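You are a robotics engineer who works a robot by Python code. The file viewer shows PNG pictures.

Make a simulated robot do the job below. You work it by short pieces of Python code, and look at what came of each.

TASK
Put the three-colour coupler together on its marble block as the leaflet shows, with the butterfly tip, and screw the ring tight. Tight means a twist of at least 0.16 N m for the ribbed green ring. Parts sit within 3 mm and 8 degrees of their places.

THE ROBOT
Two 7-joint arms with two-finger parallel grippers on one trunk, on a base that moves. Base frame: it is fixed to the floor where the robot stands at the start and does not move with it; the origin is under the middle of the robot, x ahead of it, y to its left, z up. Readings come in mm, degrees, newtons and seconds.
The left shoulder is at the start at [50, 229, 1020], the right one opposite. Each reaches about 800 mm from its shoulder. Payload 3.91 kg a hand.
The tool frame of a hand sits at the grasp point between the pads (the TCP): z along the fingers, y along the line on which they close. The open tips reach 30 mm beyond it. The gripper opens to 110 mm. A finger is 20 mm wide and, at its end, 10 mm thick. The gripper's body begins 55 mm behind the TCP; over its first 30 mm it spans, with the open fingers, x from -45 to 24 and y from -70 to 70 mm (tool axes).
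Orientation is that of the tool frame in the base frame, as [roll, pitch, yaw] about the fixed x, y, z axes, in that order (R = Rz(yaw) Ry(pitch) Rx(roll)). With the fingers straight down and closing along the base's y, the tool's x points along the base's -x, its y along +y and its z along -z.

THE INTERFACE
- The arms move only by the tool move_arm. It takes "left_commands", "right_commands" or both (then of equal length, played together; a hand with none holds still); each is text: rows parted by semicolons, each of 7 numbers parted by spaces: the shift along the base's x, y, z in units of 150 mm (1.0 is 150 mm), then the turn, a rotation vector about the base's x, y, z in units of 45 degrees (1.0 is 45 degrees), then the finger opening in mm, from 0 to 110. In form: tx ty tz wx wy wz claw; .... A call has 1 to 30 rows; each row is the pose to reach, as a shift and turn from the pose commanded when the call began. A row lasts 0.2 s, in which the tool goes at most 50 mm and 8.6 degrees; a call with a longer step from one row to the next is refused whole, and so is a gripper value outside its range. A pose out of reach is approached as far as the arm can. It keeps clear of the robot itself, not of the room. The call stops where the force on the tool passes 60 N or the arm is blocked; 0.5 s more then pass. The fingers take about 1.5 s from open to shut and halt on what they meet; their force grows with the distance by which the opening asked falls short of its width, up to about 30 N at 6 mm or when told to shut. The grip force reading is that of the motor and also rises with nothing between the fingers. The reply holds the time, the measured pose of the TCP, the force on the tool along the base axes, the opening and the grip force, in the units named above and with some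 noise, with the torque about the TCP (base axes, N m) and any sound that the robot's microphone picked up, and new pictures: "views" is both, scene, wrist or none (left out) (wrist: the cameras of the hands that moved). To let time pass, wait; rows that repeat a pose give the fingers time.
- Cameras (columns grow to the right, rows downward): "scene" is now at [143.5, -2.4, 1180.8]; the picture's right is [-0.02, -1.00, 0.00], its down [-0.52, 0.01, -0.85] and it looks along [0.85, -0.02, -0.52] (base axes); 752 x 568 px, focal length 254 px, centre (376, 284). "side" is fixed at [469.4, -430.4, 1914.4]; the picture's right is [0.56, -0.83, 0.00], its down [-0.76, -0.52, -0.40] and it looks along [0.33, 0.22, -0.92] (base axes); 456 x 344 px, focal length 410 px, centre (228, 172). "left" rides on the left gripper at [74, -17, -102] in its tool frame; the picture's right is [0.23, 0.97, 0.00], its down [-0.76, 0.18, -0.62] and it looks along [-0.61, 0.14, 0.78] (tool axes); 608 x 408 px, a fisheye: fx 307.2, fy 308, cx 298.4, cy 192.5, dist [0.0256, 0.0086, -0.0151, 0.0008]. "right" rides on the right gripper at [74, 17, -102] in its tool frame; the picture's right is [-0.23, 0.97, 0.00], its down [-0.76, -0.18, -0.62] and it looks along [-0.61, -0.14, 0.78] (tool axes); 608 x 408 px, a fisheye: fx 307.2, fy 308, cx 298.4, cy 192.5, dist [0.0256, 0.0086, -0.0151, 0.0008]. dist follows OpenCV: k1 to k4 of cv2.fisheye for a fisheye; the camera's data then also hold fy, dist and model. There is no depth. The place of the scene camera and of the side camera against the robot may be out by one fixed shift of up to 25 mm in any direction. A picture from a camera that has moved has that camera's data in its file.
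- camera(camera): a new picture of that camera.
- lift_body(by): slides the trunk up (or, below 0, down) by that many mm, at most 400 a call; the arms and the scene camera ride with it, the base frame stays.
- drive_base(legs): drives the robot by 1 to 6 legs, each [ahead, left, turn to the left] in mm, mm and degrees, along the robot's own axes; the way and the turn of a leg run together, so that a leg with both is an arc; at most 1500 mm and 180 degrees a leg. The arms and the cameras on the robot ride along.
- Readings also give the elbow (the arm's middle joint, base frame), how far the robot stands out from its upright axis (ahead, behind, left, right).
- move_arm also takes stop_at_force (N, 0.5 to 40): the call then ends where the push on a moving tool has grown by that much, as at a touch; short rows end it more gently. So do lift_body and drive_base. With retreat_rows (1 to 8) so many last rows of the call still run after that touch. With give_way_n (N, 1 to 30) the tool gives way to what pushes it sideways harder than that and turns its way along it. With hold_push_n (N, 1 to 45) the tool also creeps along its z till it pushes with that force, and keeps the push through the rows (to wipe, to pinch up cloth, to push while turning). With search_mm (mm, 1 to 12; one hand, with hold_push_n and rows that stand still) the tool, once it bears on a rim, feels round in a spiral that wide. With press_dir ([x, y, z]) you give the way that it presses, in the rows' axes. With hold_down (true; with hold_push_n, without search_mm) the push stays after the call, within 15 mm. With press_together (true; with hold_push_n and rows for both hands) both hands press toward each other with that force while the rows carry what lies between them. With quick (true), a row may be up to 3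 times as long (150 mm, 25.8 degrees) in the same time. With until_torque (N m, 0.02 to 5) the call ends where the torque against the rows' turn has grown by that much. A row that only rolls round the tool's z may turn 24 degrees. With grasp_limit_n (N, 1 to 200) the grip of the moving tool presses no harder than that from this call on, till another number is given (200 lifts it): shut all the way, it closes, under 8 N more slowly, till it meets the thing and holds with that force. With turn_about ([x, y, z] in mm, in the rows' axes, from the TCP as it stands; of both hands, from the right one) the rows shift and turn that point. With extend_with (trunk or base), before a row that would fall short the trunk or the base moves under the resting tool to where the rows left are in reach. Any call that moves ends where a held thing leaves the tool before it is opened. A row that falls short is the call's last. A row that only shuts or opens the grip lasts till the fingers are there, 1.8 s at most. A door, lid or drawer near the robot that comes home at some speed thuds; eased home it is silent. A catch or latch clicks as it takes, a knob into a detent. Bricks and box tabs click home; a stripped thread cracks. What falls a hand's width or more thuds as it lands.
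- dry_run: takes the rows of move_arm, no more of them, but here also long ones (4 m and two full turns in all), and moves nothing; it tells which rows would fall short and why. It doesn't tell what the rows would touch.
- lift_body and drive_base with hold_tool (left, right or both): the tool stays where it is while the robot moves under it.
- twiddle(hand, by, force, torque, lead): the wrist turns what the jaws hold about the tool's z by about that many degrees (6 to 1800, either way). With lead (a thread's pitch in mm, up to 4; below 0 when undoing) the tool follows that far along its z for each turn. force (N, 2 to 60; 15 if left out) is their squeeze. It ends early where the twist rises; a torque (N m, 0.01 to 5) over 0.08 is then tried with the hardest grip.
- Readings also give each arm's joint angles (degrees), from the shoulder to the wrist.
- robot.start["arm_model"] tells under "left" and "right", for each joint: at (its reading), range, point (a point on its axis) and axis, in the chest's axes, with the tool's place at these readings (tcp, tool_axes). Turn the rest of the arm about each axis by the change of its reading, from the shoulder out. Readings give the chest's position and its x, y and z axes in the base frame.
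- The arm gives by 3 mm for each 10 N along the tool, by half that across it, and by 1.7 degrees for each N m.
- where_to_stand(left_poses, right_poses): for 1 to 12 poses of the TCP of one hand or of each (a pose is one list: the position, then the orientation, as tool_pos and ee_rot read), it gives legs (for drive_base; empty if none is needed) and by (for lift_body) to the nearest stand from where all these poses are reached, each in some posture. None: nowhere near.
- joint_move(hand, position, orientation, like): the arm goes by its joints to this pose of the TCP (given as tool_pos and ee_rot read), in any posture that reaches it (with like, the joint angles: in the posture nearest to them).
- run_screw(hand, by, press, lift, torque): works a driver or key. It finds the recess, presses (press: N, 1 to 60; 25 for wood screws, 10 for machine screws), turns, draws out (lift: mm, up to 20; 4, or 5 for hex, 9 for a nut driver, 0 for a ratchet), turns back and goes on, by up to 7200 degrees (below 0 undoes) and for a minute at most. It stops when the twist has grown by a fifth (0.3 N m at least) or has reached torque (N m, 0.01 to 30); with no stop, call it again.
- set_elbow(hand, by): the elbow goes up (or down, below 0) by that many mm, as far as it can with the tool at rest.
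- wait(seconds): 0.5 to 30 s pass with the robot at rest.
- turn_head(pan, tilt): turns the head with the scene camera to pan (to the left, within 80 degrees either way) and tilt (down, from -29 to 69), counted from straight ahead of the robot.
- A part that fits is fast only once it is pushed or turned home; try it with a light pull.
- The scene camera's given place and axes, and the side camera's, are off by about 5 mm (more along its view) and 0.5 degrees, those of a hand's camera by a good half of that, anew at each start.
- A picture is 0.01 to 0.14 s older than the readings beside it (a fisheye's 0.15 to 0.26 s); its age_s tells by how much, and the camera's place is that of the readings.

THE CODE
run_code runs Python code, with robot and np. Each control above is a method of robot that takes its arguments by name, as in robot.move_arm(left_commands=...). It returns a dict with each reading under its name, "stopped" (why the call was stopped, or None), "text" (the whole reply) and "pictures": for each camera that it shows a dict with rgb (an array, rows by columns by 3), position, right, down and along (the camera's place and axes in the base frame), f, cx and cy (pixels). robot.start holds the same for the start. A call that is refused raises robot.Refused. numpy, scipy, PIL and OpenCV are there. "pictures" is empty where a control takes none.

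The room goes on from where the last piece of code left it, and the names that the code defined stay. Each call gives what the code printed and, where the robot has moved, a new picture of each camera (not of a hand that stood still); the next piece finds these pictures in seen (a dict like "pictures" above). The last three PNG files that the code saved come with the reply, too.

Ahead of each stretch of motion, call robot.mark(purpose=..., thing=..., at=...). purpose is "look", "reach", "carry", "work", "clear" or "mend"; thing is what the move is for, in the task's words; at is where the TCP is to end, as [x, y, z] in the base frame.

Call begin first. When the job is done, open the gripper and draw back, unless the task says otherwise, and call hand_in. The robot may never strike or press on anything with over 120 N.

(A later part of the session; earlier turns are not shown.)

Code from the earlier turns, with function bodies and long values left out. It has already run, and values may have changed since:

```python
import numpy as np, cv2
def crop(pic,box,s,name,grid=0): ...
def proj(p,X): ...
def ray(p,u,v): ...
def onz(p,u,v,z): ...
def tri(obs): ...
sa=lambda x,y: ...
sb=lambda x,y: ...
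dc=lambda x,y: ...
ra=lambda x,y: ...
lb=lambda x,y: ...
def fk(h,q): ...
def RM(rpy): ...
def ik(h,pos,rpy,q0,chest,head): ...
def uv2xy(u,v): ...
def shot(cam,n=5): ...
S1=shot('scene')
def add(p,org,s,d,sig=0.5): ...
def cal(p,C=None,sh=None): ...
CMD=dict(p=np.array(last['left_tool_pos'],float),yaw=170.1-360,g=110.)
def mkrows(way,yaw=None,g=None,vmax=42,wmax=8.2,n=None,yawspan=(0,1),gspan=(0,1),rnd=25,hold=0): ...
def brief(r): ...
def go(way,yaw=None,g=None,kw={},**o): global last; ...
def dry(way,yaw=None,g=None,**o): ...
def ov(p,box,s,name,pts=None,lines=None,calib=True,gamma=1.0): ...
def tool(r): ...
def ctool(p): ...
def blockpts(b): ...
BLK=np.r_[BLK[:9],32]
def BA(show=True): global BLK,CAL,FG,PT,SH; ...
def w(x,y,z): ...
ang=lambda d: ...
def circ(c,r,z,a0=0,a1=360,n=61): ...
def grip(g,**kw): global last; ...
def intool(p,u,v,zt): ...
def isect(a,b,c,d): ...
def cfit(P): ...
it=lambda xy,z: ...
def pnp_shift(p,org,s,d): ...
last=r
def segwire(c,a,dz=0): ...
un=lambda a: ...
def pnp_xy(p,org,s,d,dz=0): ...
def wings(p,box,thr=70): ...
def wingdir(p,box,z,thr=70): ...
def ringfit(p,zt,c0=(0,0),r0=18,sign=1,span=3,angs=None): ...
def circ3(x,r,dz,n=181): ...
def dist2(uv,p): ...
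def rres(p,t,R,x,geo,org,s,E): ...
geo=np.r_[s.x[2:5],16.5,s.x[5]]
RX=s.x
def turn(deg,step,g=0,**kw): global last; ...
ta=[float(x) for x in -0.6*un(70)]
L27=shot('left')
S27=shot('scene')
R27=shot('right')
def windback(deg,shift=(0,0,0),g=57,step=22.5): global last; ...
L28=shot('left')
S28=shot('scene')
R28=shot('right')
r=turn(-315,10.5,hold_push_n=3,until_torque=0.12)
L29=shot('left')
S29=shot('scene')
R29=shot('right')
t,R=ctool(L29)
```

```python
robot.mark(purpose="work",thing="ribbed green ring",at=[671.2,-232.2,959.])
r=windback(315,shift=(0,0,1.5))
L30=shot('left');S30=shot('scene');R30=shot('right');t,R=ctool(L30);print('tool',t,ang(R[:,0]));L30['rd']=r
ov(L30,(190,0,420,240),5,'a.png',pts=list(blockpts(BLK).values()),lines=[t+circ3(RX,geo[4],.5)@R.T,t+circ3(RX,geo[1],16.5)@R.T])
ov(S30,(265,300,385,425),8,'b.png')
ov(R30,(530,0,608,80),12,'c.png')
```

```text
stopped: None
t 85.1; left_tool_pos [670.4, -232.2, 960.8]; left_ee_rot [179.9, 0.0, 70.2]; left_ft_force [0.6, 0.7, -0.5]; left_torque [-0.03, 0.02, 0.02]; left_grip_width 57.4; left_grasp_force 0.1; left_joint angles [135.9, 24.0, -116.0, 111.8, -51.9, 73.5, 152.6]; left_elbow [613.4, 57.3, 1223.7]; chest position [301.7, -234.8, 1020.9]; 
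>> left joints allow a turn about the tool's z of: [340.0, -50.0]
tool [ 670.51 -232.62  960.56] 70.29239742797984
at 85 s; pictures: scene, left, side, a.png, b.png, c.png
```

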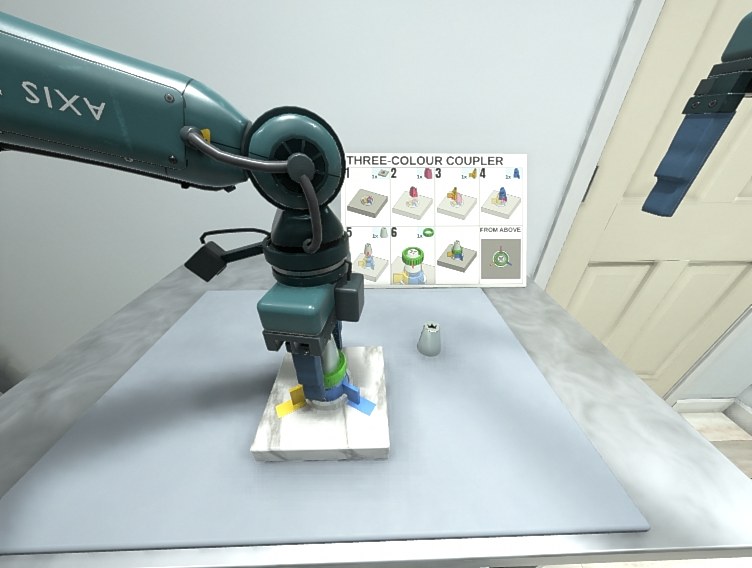

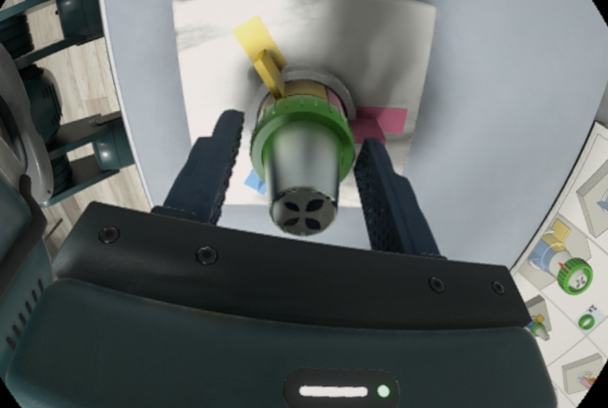

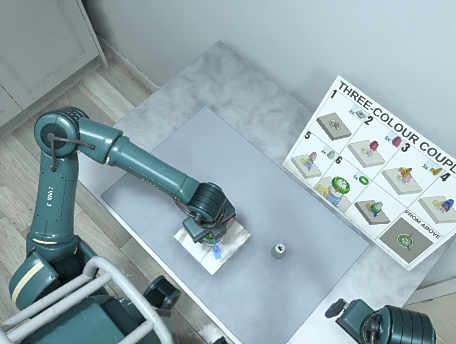

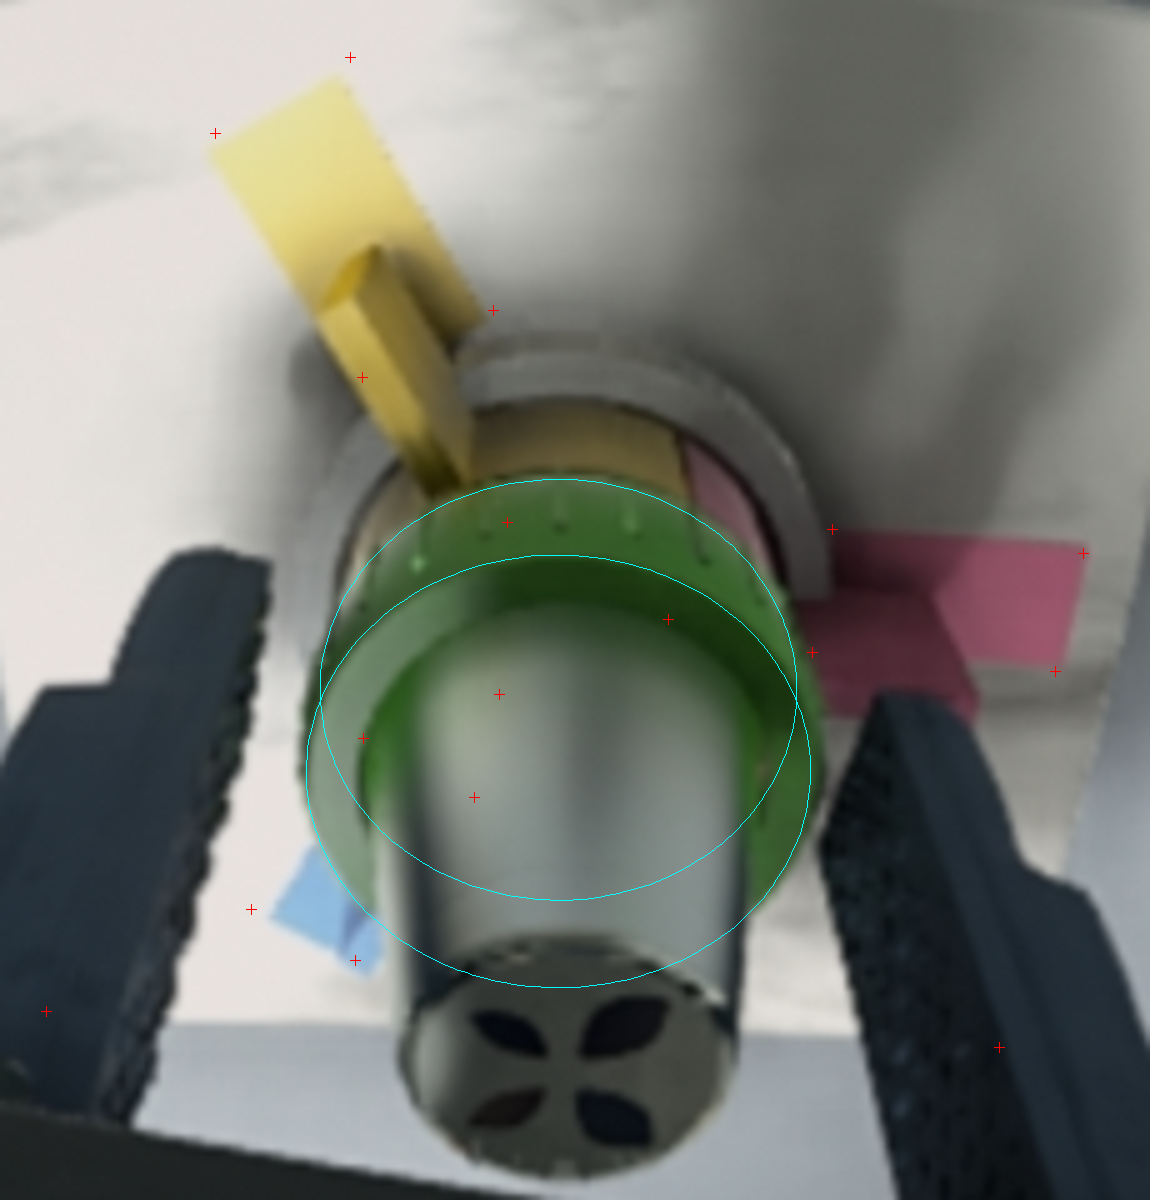

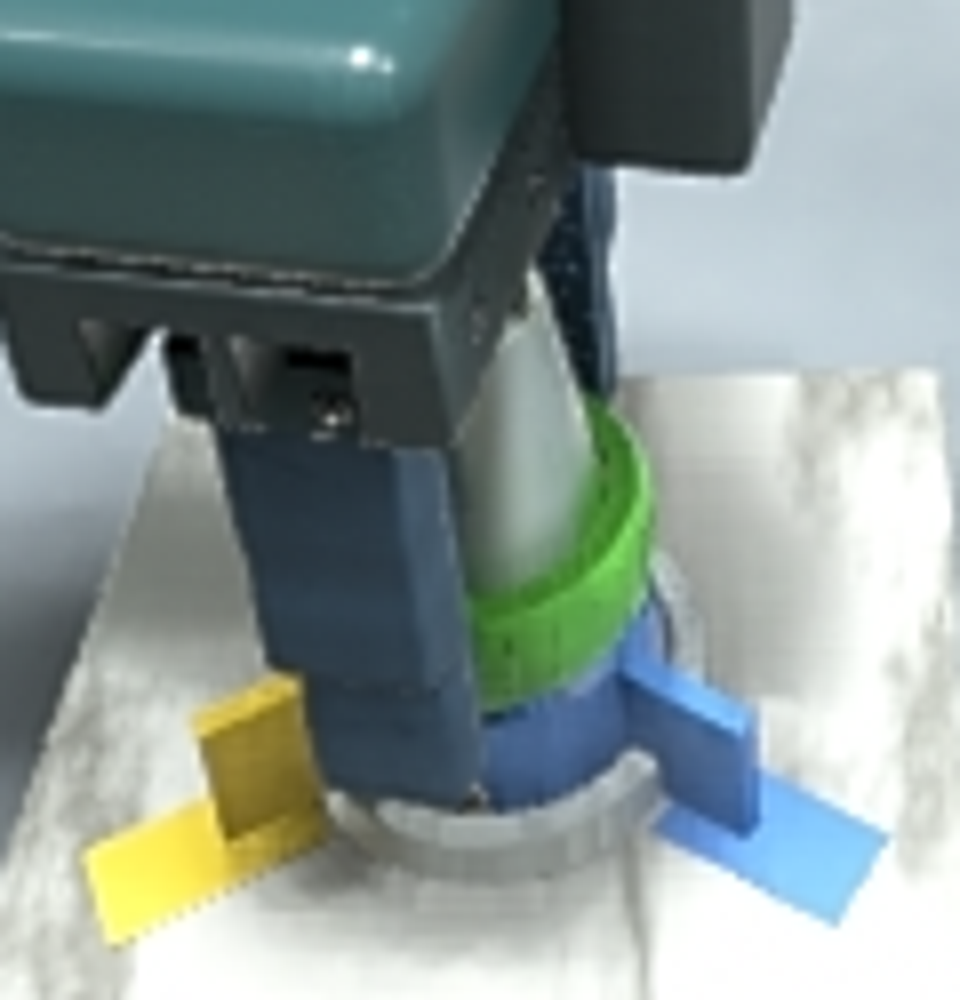

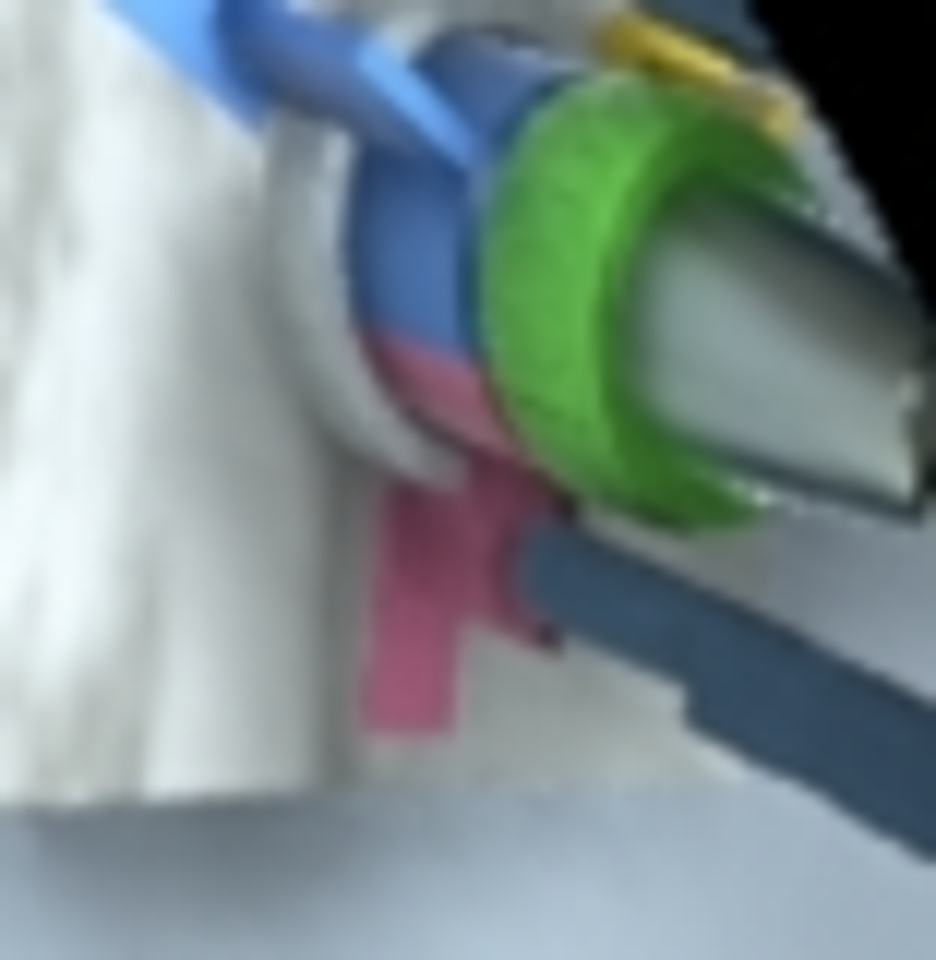

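```python
robot.mark(purpose="work",thing="ribbed green ring",at=[671.,-232.2,958.5])
r=grip(0)
r=turn(-315,10.5,hold_push_n=3,until_torque=0.12)
L31=shot('left');S31=shot('scene');R31=shot('right');t,R=ctool(L31);print('tool',t,ang(R[:,0]));L31['rd']=r
ov(L31,(190,0,420,240),5,'a.png',pts=list(blockpts(BLK).values()))
ov(S31,(265,300,385,425),8,'b.png')
ov(R31,(530,0,608,80),12,'c.png')
```

```text
stopped: None
t 86.2; left_tool_pos [670.4, -232.2, 960.8]; left_ee_rot [179.9, 0.0, 70.1]; left_ft_force [-0.4, -0.5, -0.1]; left_torque [0.0, 0.0, -0.04]; left_grip_width 46.5; left_grasp_force 29.6; left_joint angles [135.9, 24.0, -115.9, 111.8, -51.9, 73.6, 152.5]; left_elbow [614.7, 55.4, 1223.6]; chest position [301.8, -234.7, 1020.9]; 
>> left_mean force: [0.04, 0.06, -0.04]
>> right_mean force: [-0.02, -0.07, -0.19]
>> left joints allow a turn about the tool's z of: [340.0, -50.0]
stopped: stopped in row 9 (left hand): the torque grew by the amount asked; the commanded pose is now the measured one
t 88.5; left_tool_pos [670.3, -232.5, 959.7]; left_ee_rot [179.9, -0.1, -8.0]; left_ft_force [-0.5, -2.8, -1.0]; left_torque [-0.08, 0.0, -0.02]; left_grip_width 46.5; left_grasp_force 29.8; left_joint angles [123.4, 27.9, -102.1, 111.9, -61.3, 83.5, 81.2]; left_elbow [649.4, 64.8, 1172.3]; chest position [301.8, -234.8, 1020.9]; 
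>> left joints allow a turn about the tool's z of: [260.0, -130.0]
>> stopped in row 9 (left hand): the torque grew by the amount asked; the commanded pose is now the measured one
tool [ 669.41 -232.74  960.19] -8.050805064386578
at 88 s; pictures: scene, left, side, a.png, b.png, c.png
```

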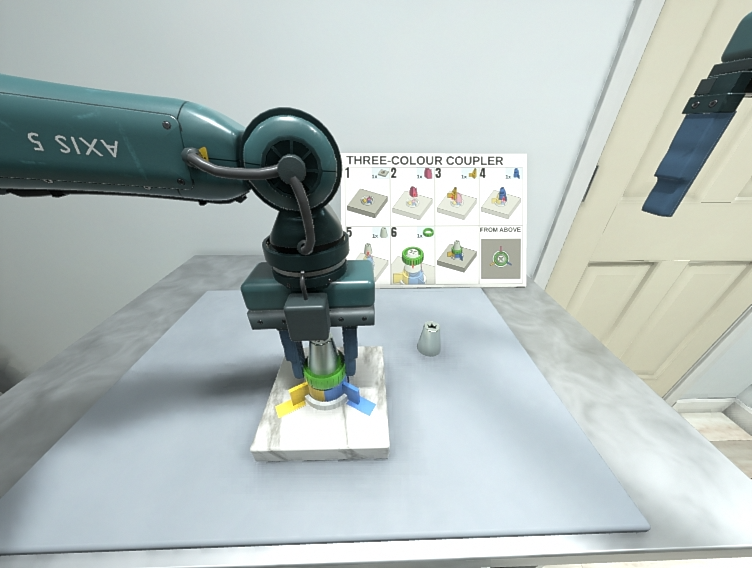

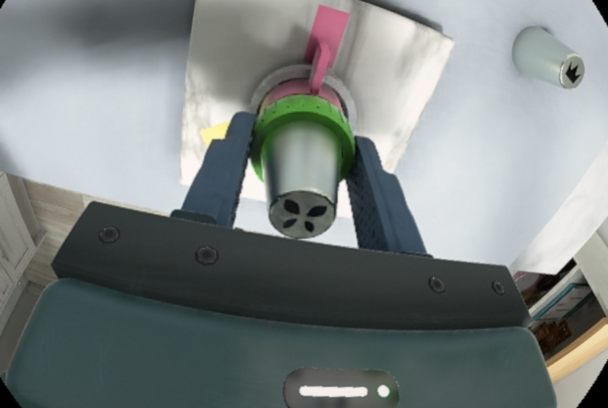

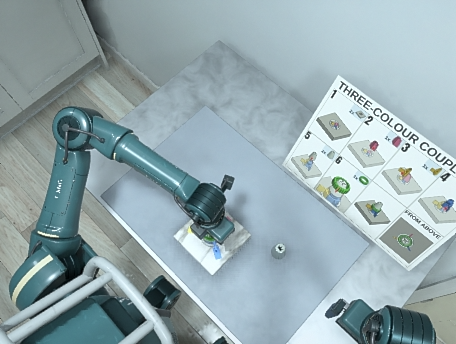

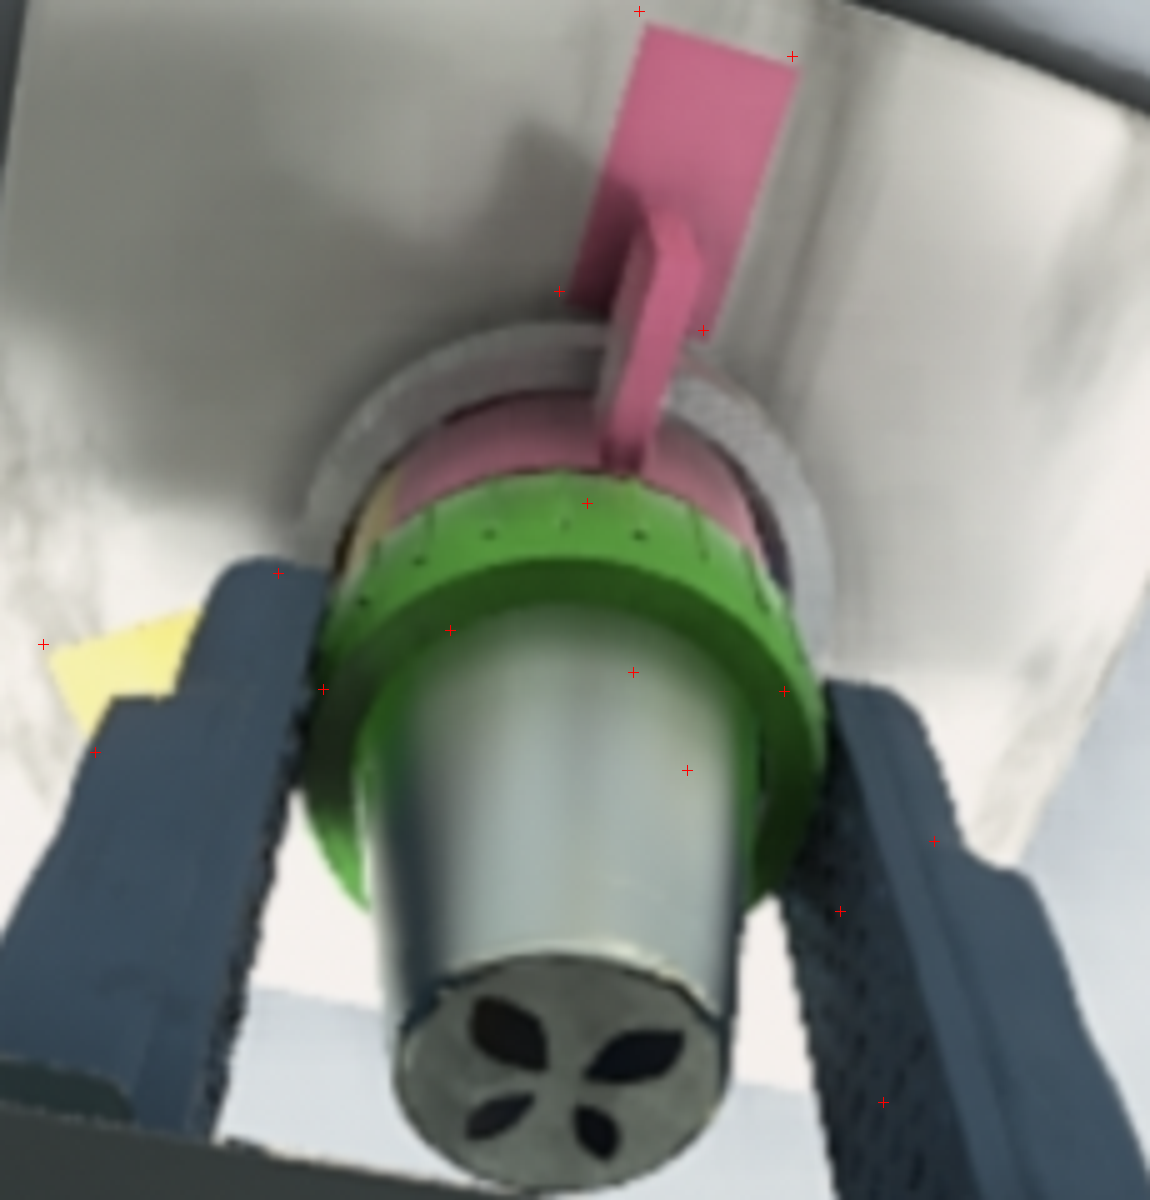

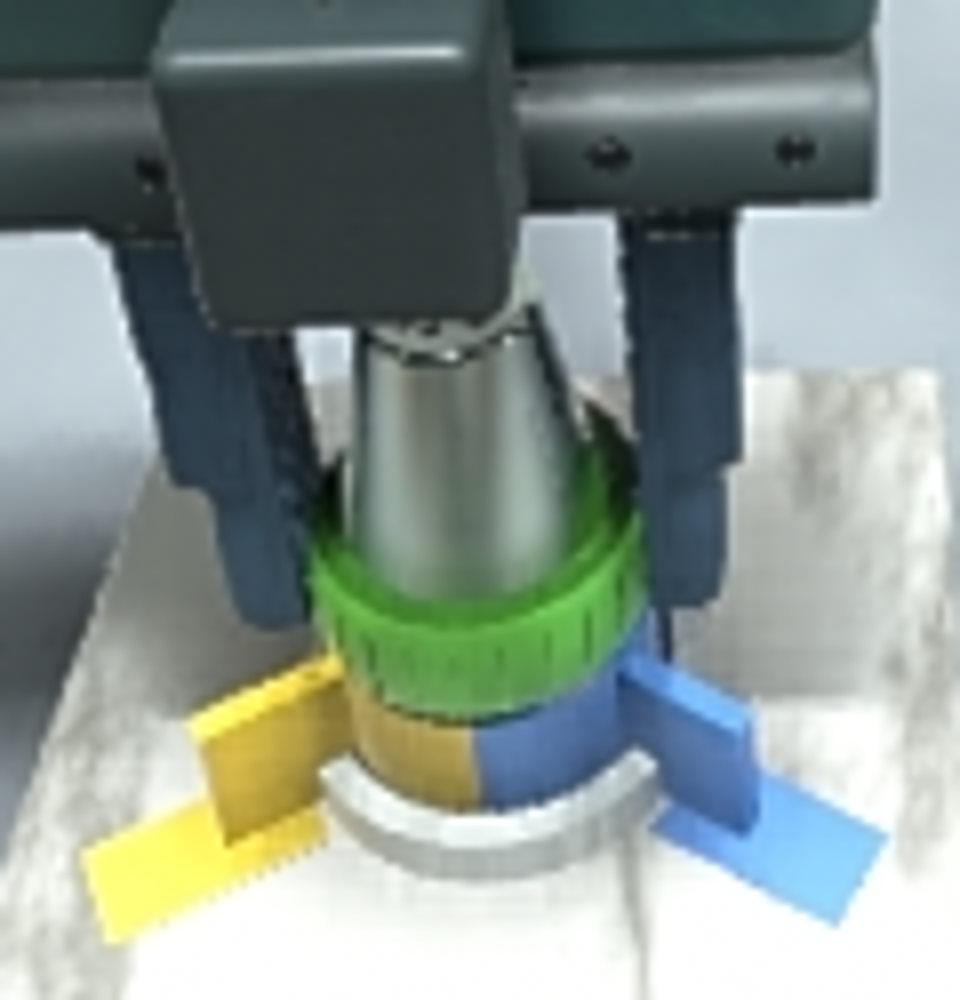

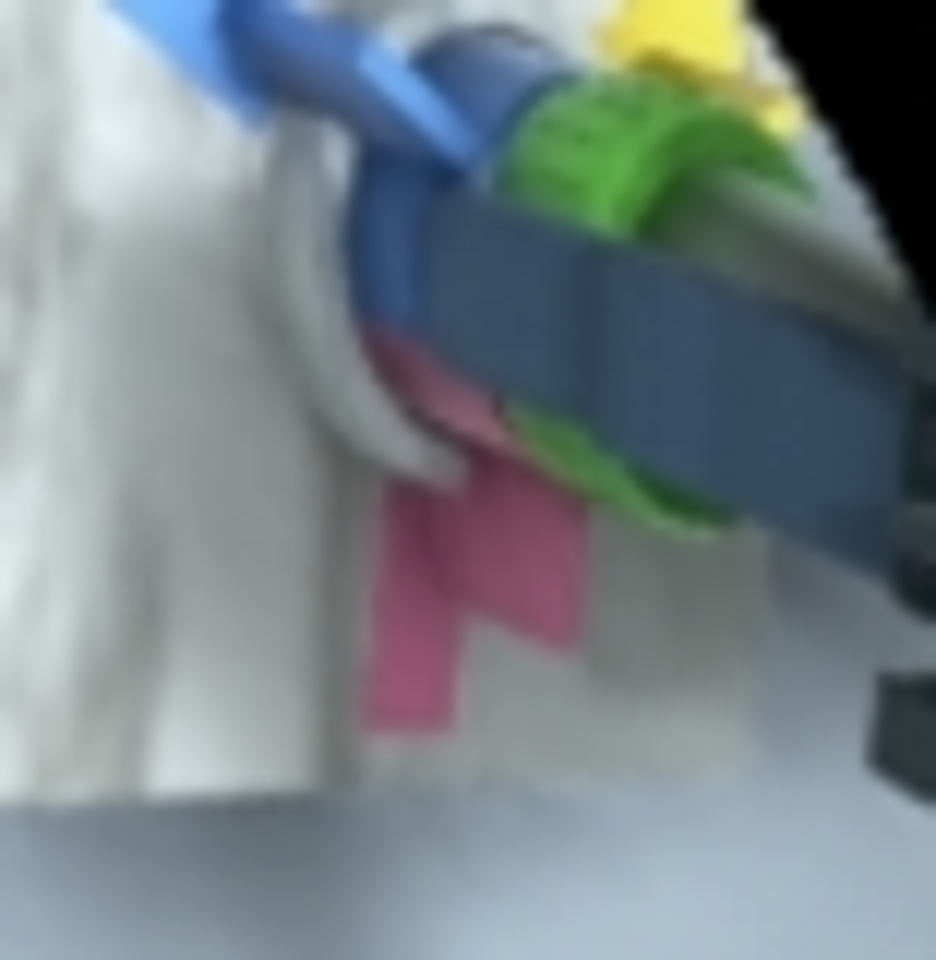

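```python
robot.mark(purpose="work",thing="ribbed green ring",at=[670.5,-232.4,959.7])
r=turn(-40,1.6,until_torque=0.24)
L32=shot('left');S32=shot('scene');R32=shot('right');t,R=ctool(L32);print('tool',t,ang(R[:,0]));L32['rd']=r
ov(L32,(190,0,420,240),5,'a.png',pts=list(blockpts(BLK).values()))
ov(S32,(265,300,385,425),8,'b.png')
```

```text
stopped: stopped in row 6 (left hand): the torque grew by the amount asked; the commanded pose is now the measured one
t 90.2; left_tool_pos [670.4, -232.2, 959.9]; left_ee_rot [179.9, 0.0, -15.3]; left_ft_force [-0.4, -0.1, 0.2]; left_torque [0.03, -0.03, 0.04]; left_grip_width 46.5; left_grasp_force 29.3; left_joint angles [122.3, 28.0, -100.9, 111.8, -61.9, 84.6, 74.1]; left_elbow [648.1, 68.2, 1167.7]; chest position [301.8, -234.7, 1020.9]; 
>> left joints allow a turn about the tool's z of: [250.0, -130.0]
>> stopped in row 6 (left hand): the torque grew by the amount asked; the commanded pose is now the measured one
tool [ 669.21 -232.14  960.45] -15.404312041519443
at 90 s; pictures: scene, left, side, a.png, b.png
```

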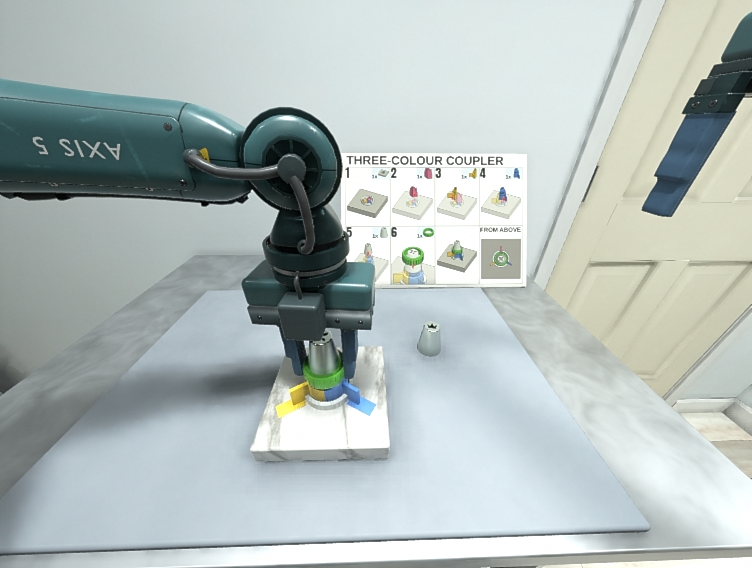

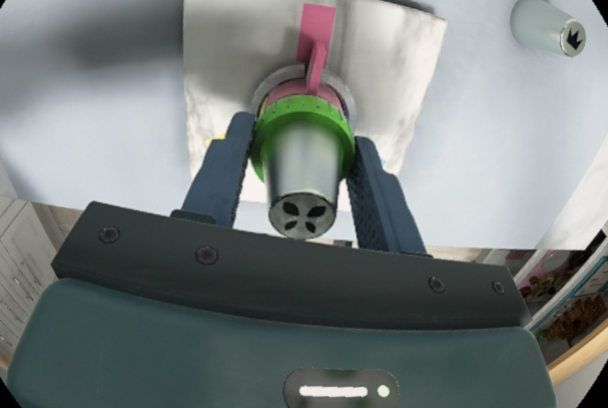

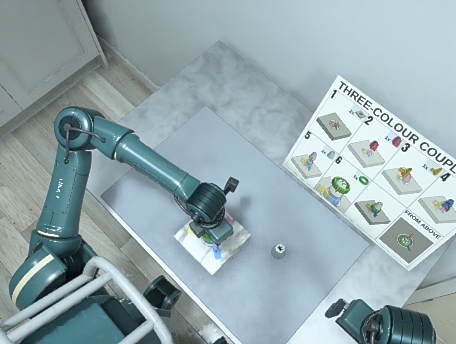

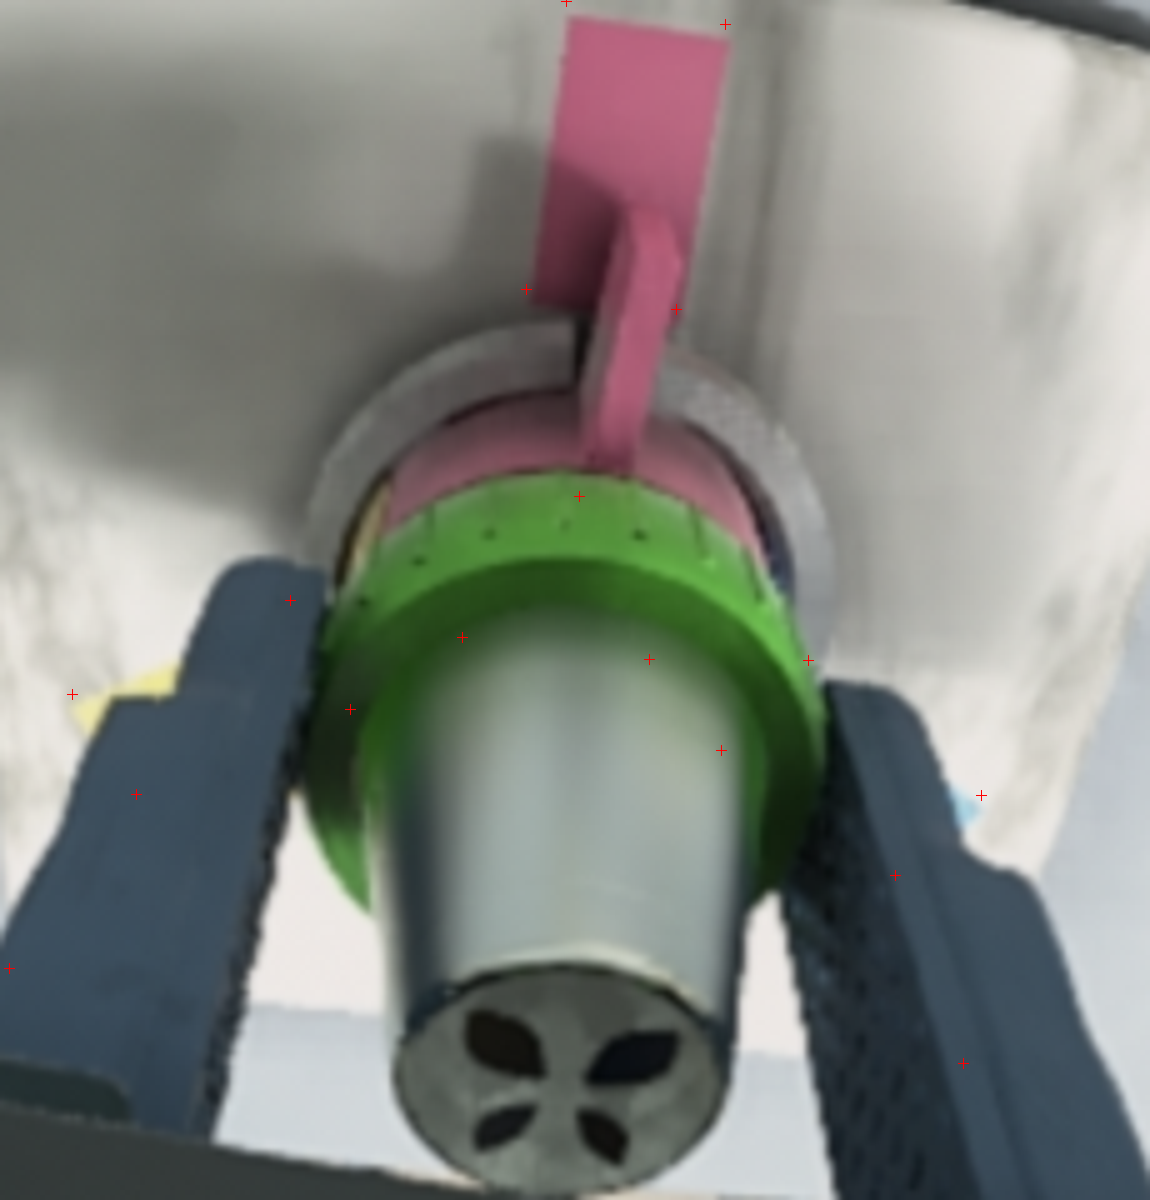

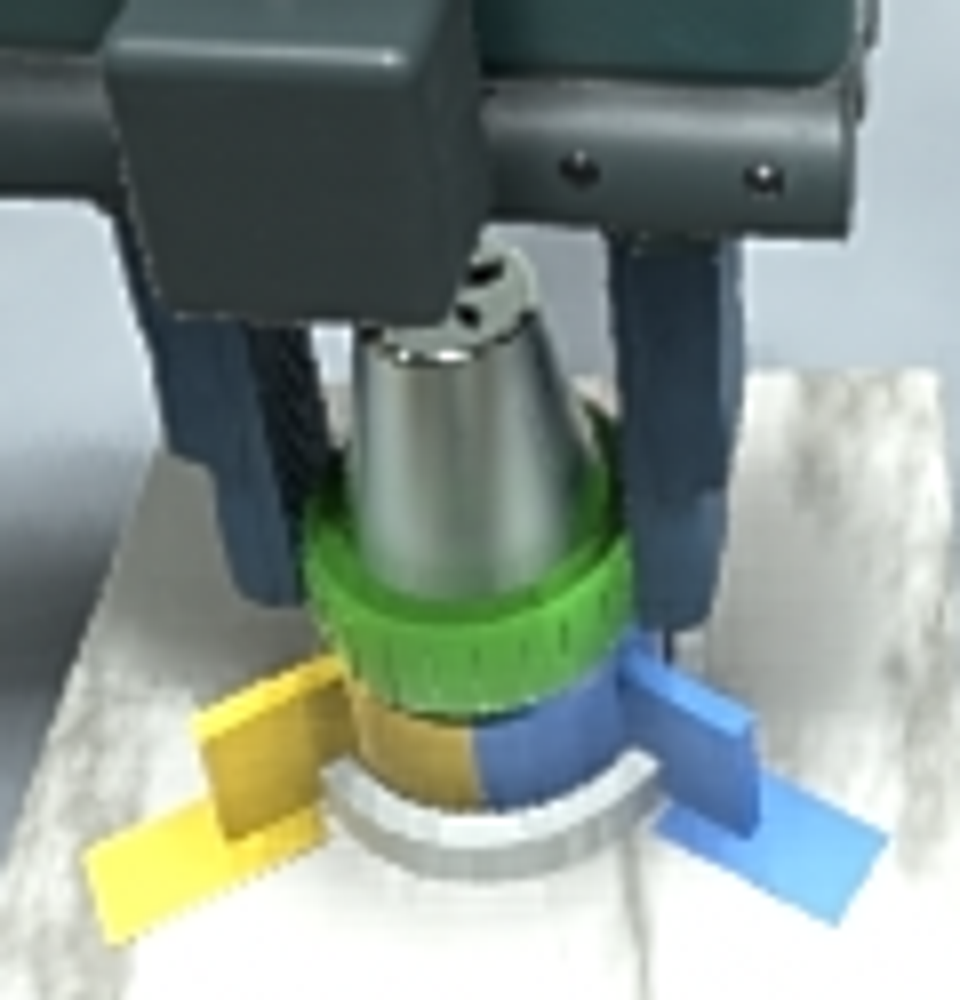

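```python
def finang(p,lab,fin,root,a0):
    pc=pnp_xy(p,(190,0),5,lab);q=cal(pc);X=onz(q,190+fin[0]/5,fin[1]/5,BLK[2]);print('fin foot angle',ang(X-BLK[:3])-BLK[3]-a0,np.linalg.norm(X-BLK[:3]));return pc
L31c=finang(L31,dict(pL=(645,20),pR=(800,68),p4=(564,300),y2=(46,650)),(661,208),None,0)
L32c=finang(L32,dict(pL=(569,14),pR=(731,40),p4=(531,299),b1=(982,803)),(643,207),None,0)
L27c=finang(L27,dict(y1=(669,39),y2=(816,94),y4=(575,308),b2=(44,620)),(685,219),None,120)
wingdir(L32c,(275,197,332,237),981,45)
S32c=pnp_xy(S32,(265,300),8,dict(y2=(80,853),y1=(110,948),b1=(890,838),b2=(838,926),b3=(655,828)))
wl=[circ(BLK,23.7,BLK[2]+31),circ(BLK,22.9,BLK[2]+47),circ(BLK,11.8,981),circ(BLK,23,BLK[2]+25)]
ov(S32c,(285,315,370,415),11,'a.png',lines=wl);ov(L32c,(230,60,380,245),6,'b.png',lines=wl)
crop(S1,(435,230,480,280),20,'c.png')
```

```text
shift [ 0.84  0.63 -0.25] res [ 0.1  0.1 -0.4 -0.5  0.1  0.1  0.4  0.3 -0.2]
fin foot angle 1.3203792567116768 43.555473997732356
shift [1.37 0.39 0.3 ] res [ 0.3 -0.  -0.4 -0.5  0.   0.4  0.   0.1  0.2]
fin foot angle -2.881962072639311 43.02477866754132
shift [-0.88  0.22 -0.32] res [ 0.1  0.1 -0.3 -0.5 -0.2 -0.2  0.7  0.6 -0.2]
fin foot angle -0.06777148837684877 44.31584059271033
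[[155.1, 316.7, 211.8], [154.8, 290.8, 208.9], [68.1, 310.7, 227.0], [57.9, 290.6, 225.2], [11.1, 325.0, 200.2]]
dir -10.159680110271406 -10.95834615011071 -9.470742571329506 spans 9.232452416282882 7.476705584743649 mean [ 667.69 -231.2   981.  ]
shift [-0.42 -0.23 -0.34] res [ 0.4 -0.   0.1 -0.2  0.2 -0.3 -0.2  0.4 -0.6  0.3 -0.2]
at 90 s; pictures: a.png, b.png, c.png
```

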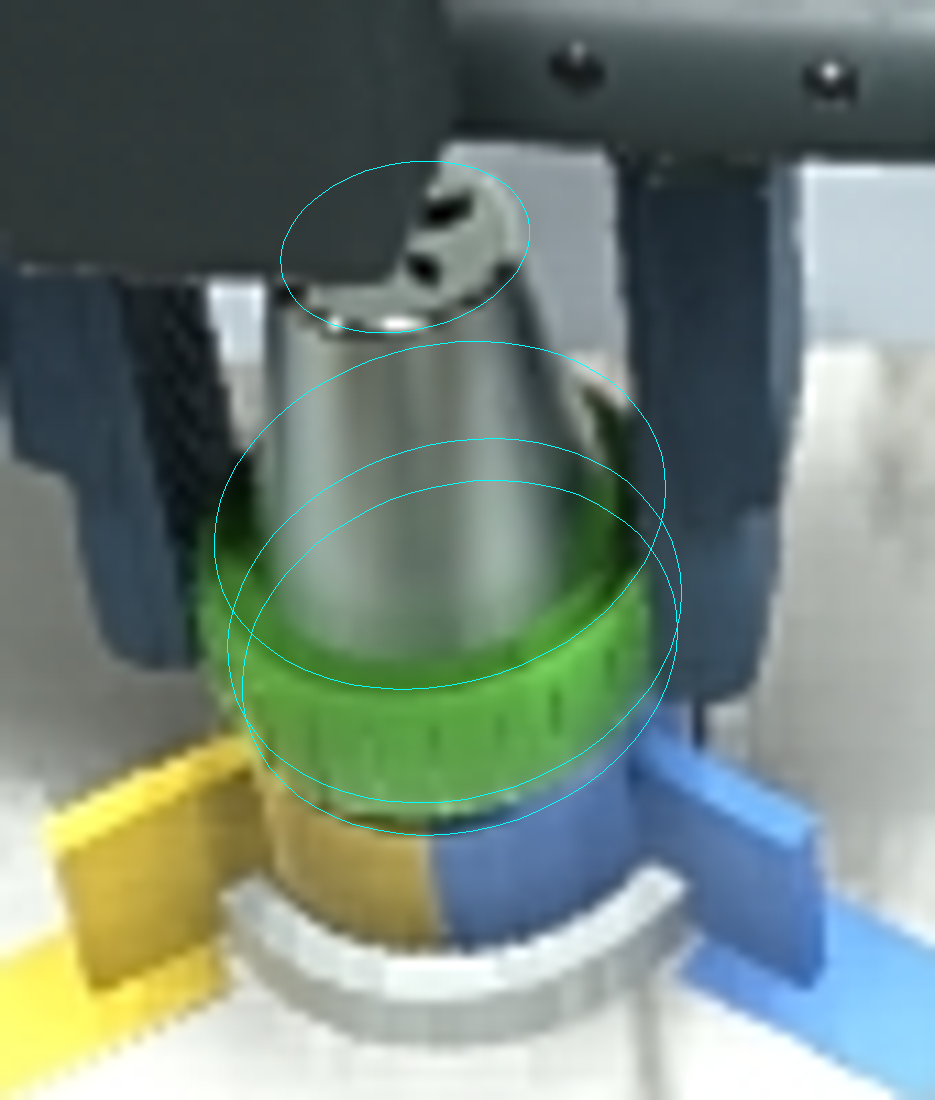

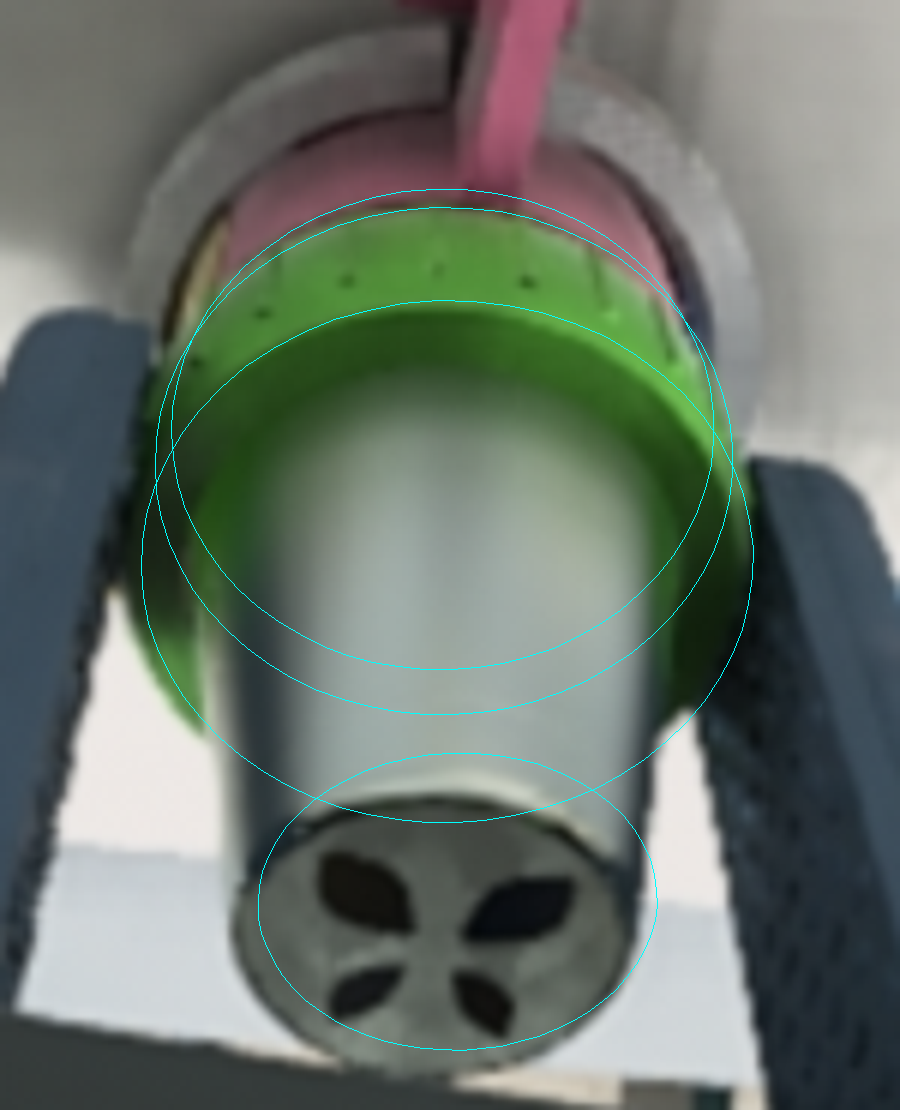

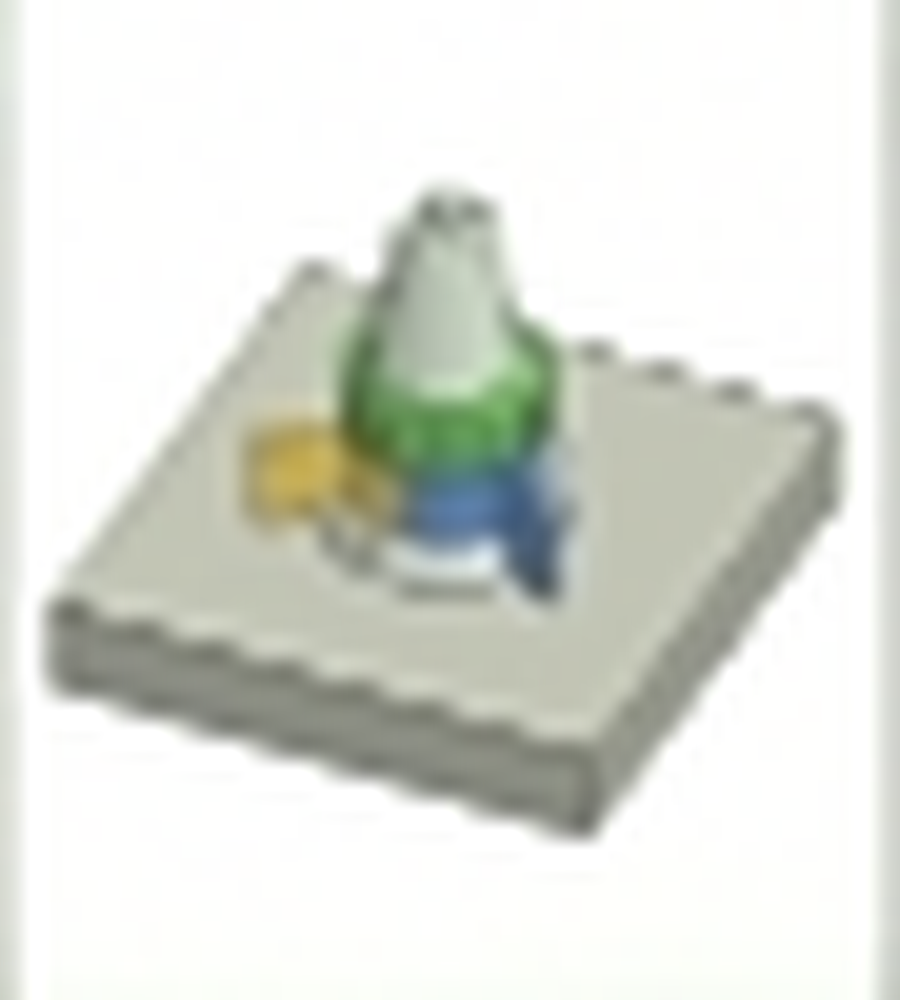

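```python
robot.mark(purpose="clear",thing="ribbed green ring",at=[680.,-150.,1110.])
r=grip(70)
CMD['p']=np.array([670.4,-232.2,960.]);CMD['yaw']=-15.3
r=go([[670.4,-232.2,1065],[680,-150,1110]],g=90,gspan=(.1,.8),rnd=35,vmax=30)
L33=shot('left');S33=shot('scene');R33=shot('right');D33=shot('side')
ov(S33,(265,300,385,425),8,'a.png',lines=wl,pts=list(blockpts(BLK).values()))
u,v=proj(cal(L33),BLK[:3]+[0,0,35])[0].astype(int);box=(u-75,max(v-65,0),u+75,max(v-65,0)+140);print(box)
ov(L33,box,7,'b.png',pts=list(blockpts(BLK).values()))
ov(R33,(530,0,608,80),12,'c.png')
```

```text
stopped: None
t 91.0; left_tool_pos [670.4, -232.1, 960.0]; left_ee_rot [179.9, 0.0, -15.3]; left_ft_force [0.3, 0.9, 0.5]; left_torque [0.01, 0.01, -0.02]; left_grip_width 70.4; left_grasp_force 0.0; left_joint angles [122.3, 28.0, -100.9, 111.8, -61.9, 84.6, 74.1]; left_elbow [648.1, 68.2, 1167.7]; chest position [301.8, -234.7, 1020.9]; 
>> left_mean force: [0.17, -0.19, -0.13]
>> right_mean force: [0.1, -0.1, 0.18]
>> left joints allow a turn about the tool's z of: [250.0, -130.0]
stopped: None
t 93.2; left_tool_pos [681.1, -148.6, 1109.5]; left_ee_rot [179.8, -0.2, -15.6]; left_ft_force [-0.7, 0.4, 0.8]; left_torque [0.04, 0.0, 0.04]; left_grip_width 89.2; left_grasp_force 0.1; left_joint angles [134.2, 38.1, -92.6, 100.1, -50.3, 106.9, 61.8]; left_elbow [604.4, 124.9, 1201.7]; chest position [301.8, -234.7, 1021.2]; 
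>> left joints allow a turn about the tool's z of: [240.0, -140.0]
rows 9 cmd {'p': array([ 680., -150., 1110.]), 'yaw': -15.3, 'g': 90} err [ 1.1  1.4 -0.5]
(np.int64(312), np.int64(7), np.int64(462), np.int64(147))
at 93 s; pictures: scene, left, side, a.png, b.png, c.png
```

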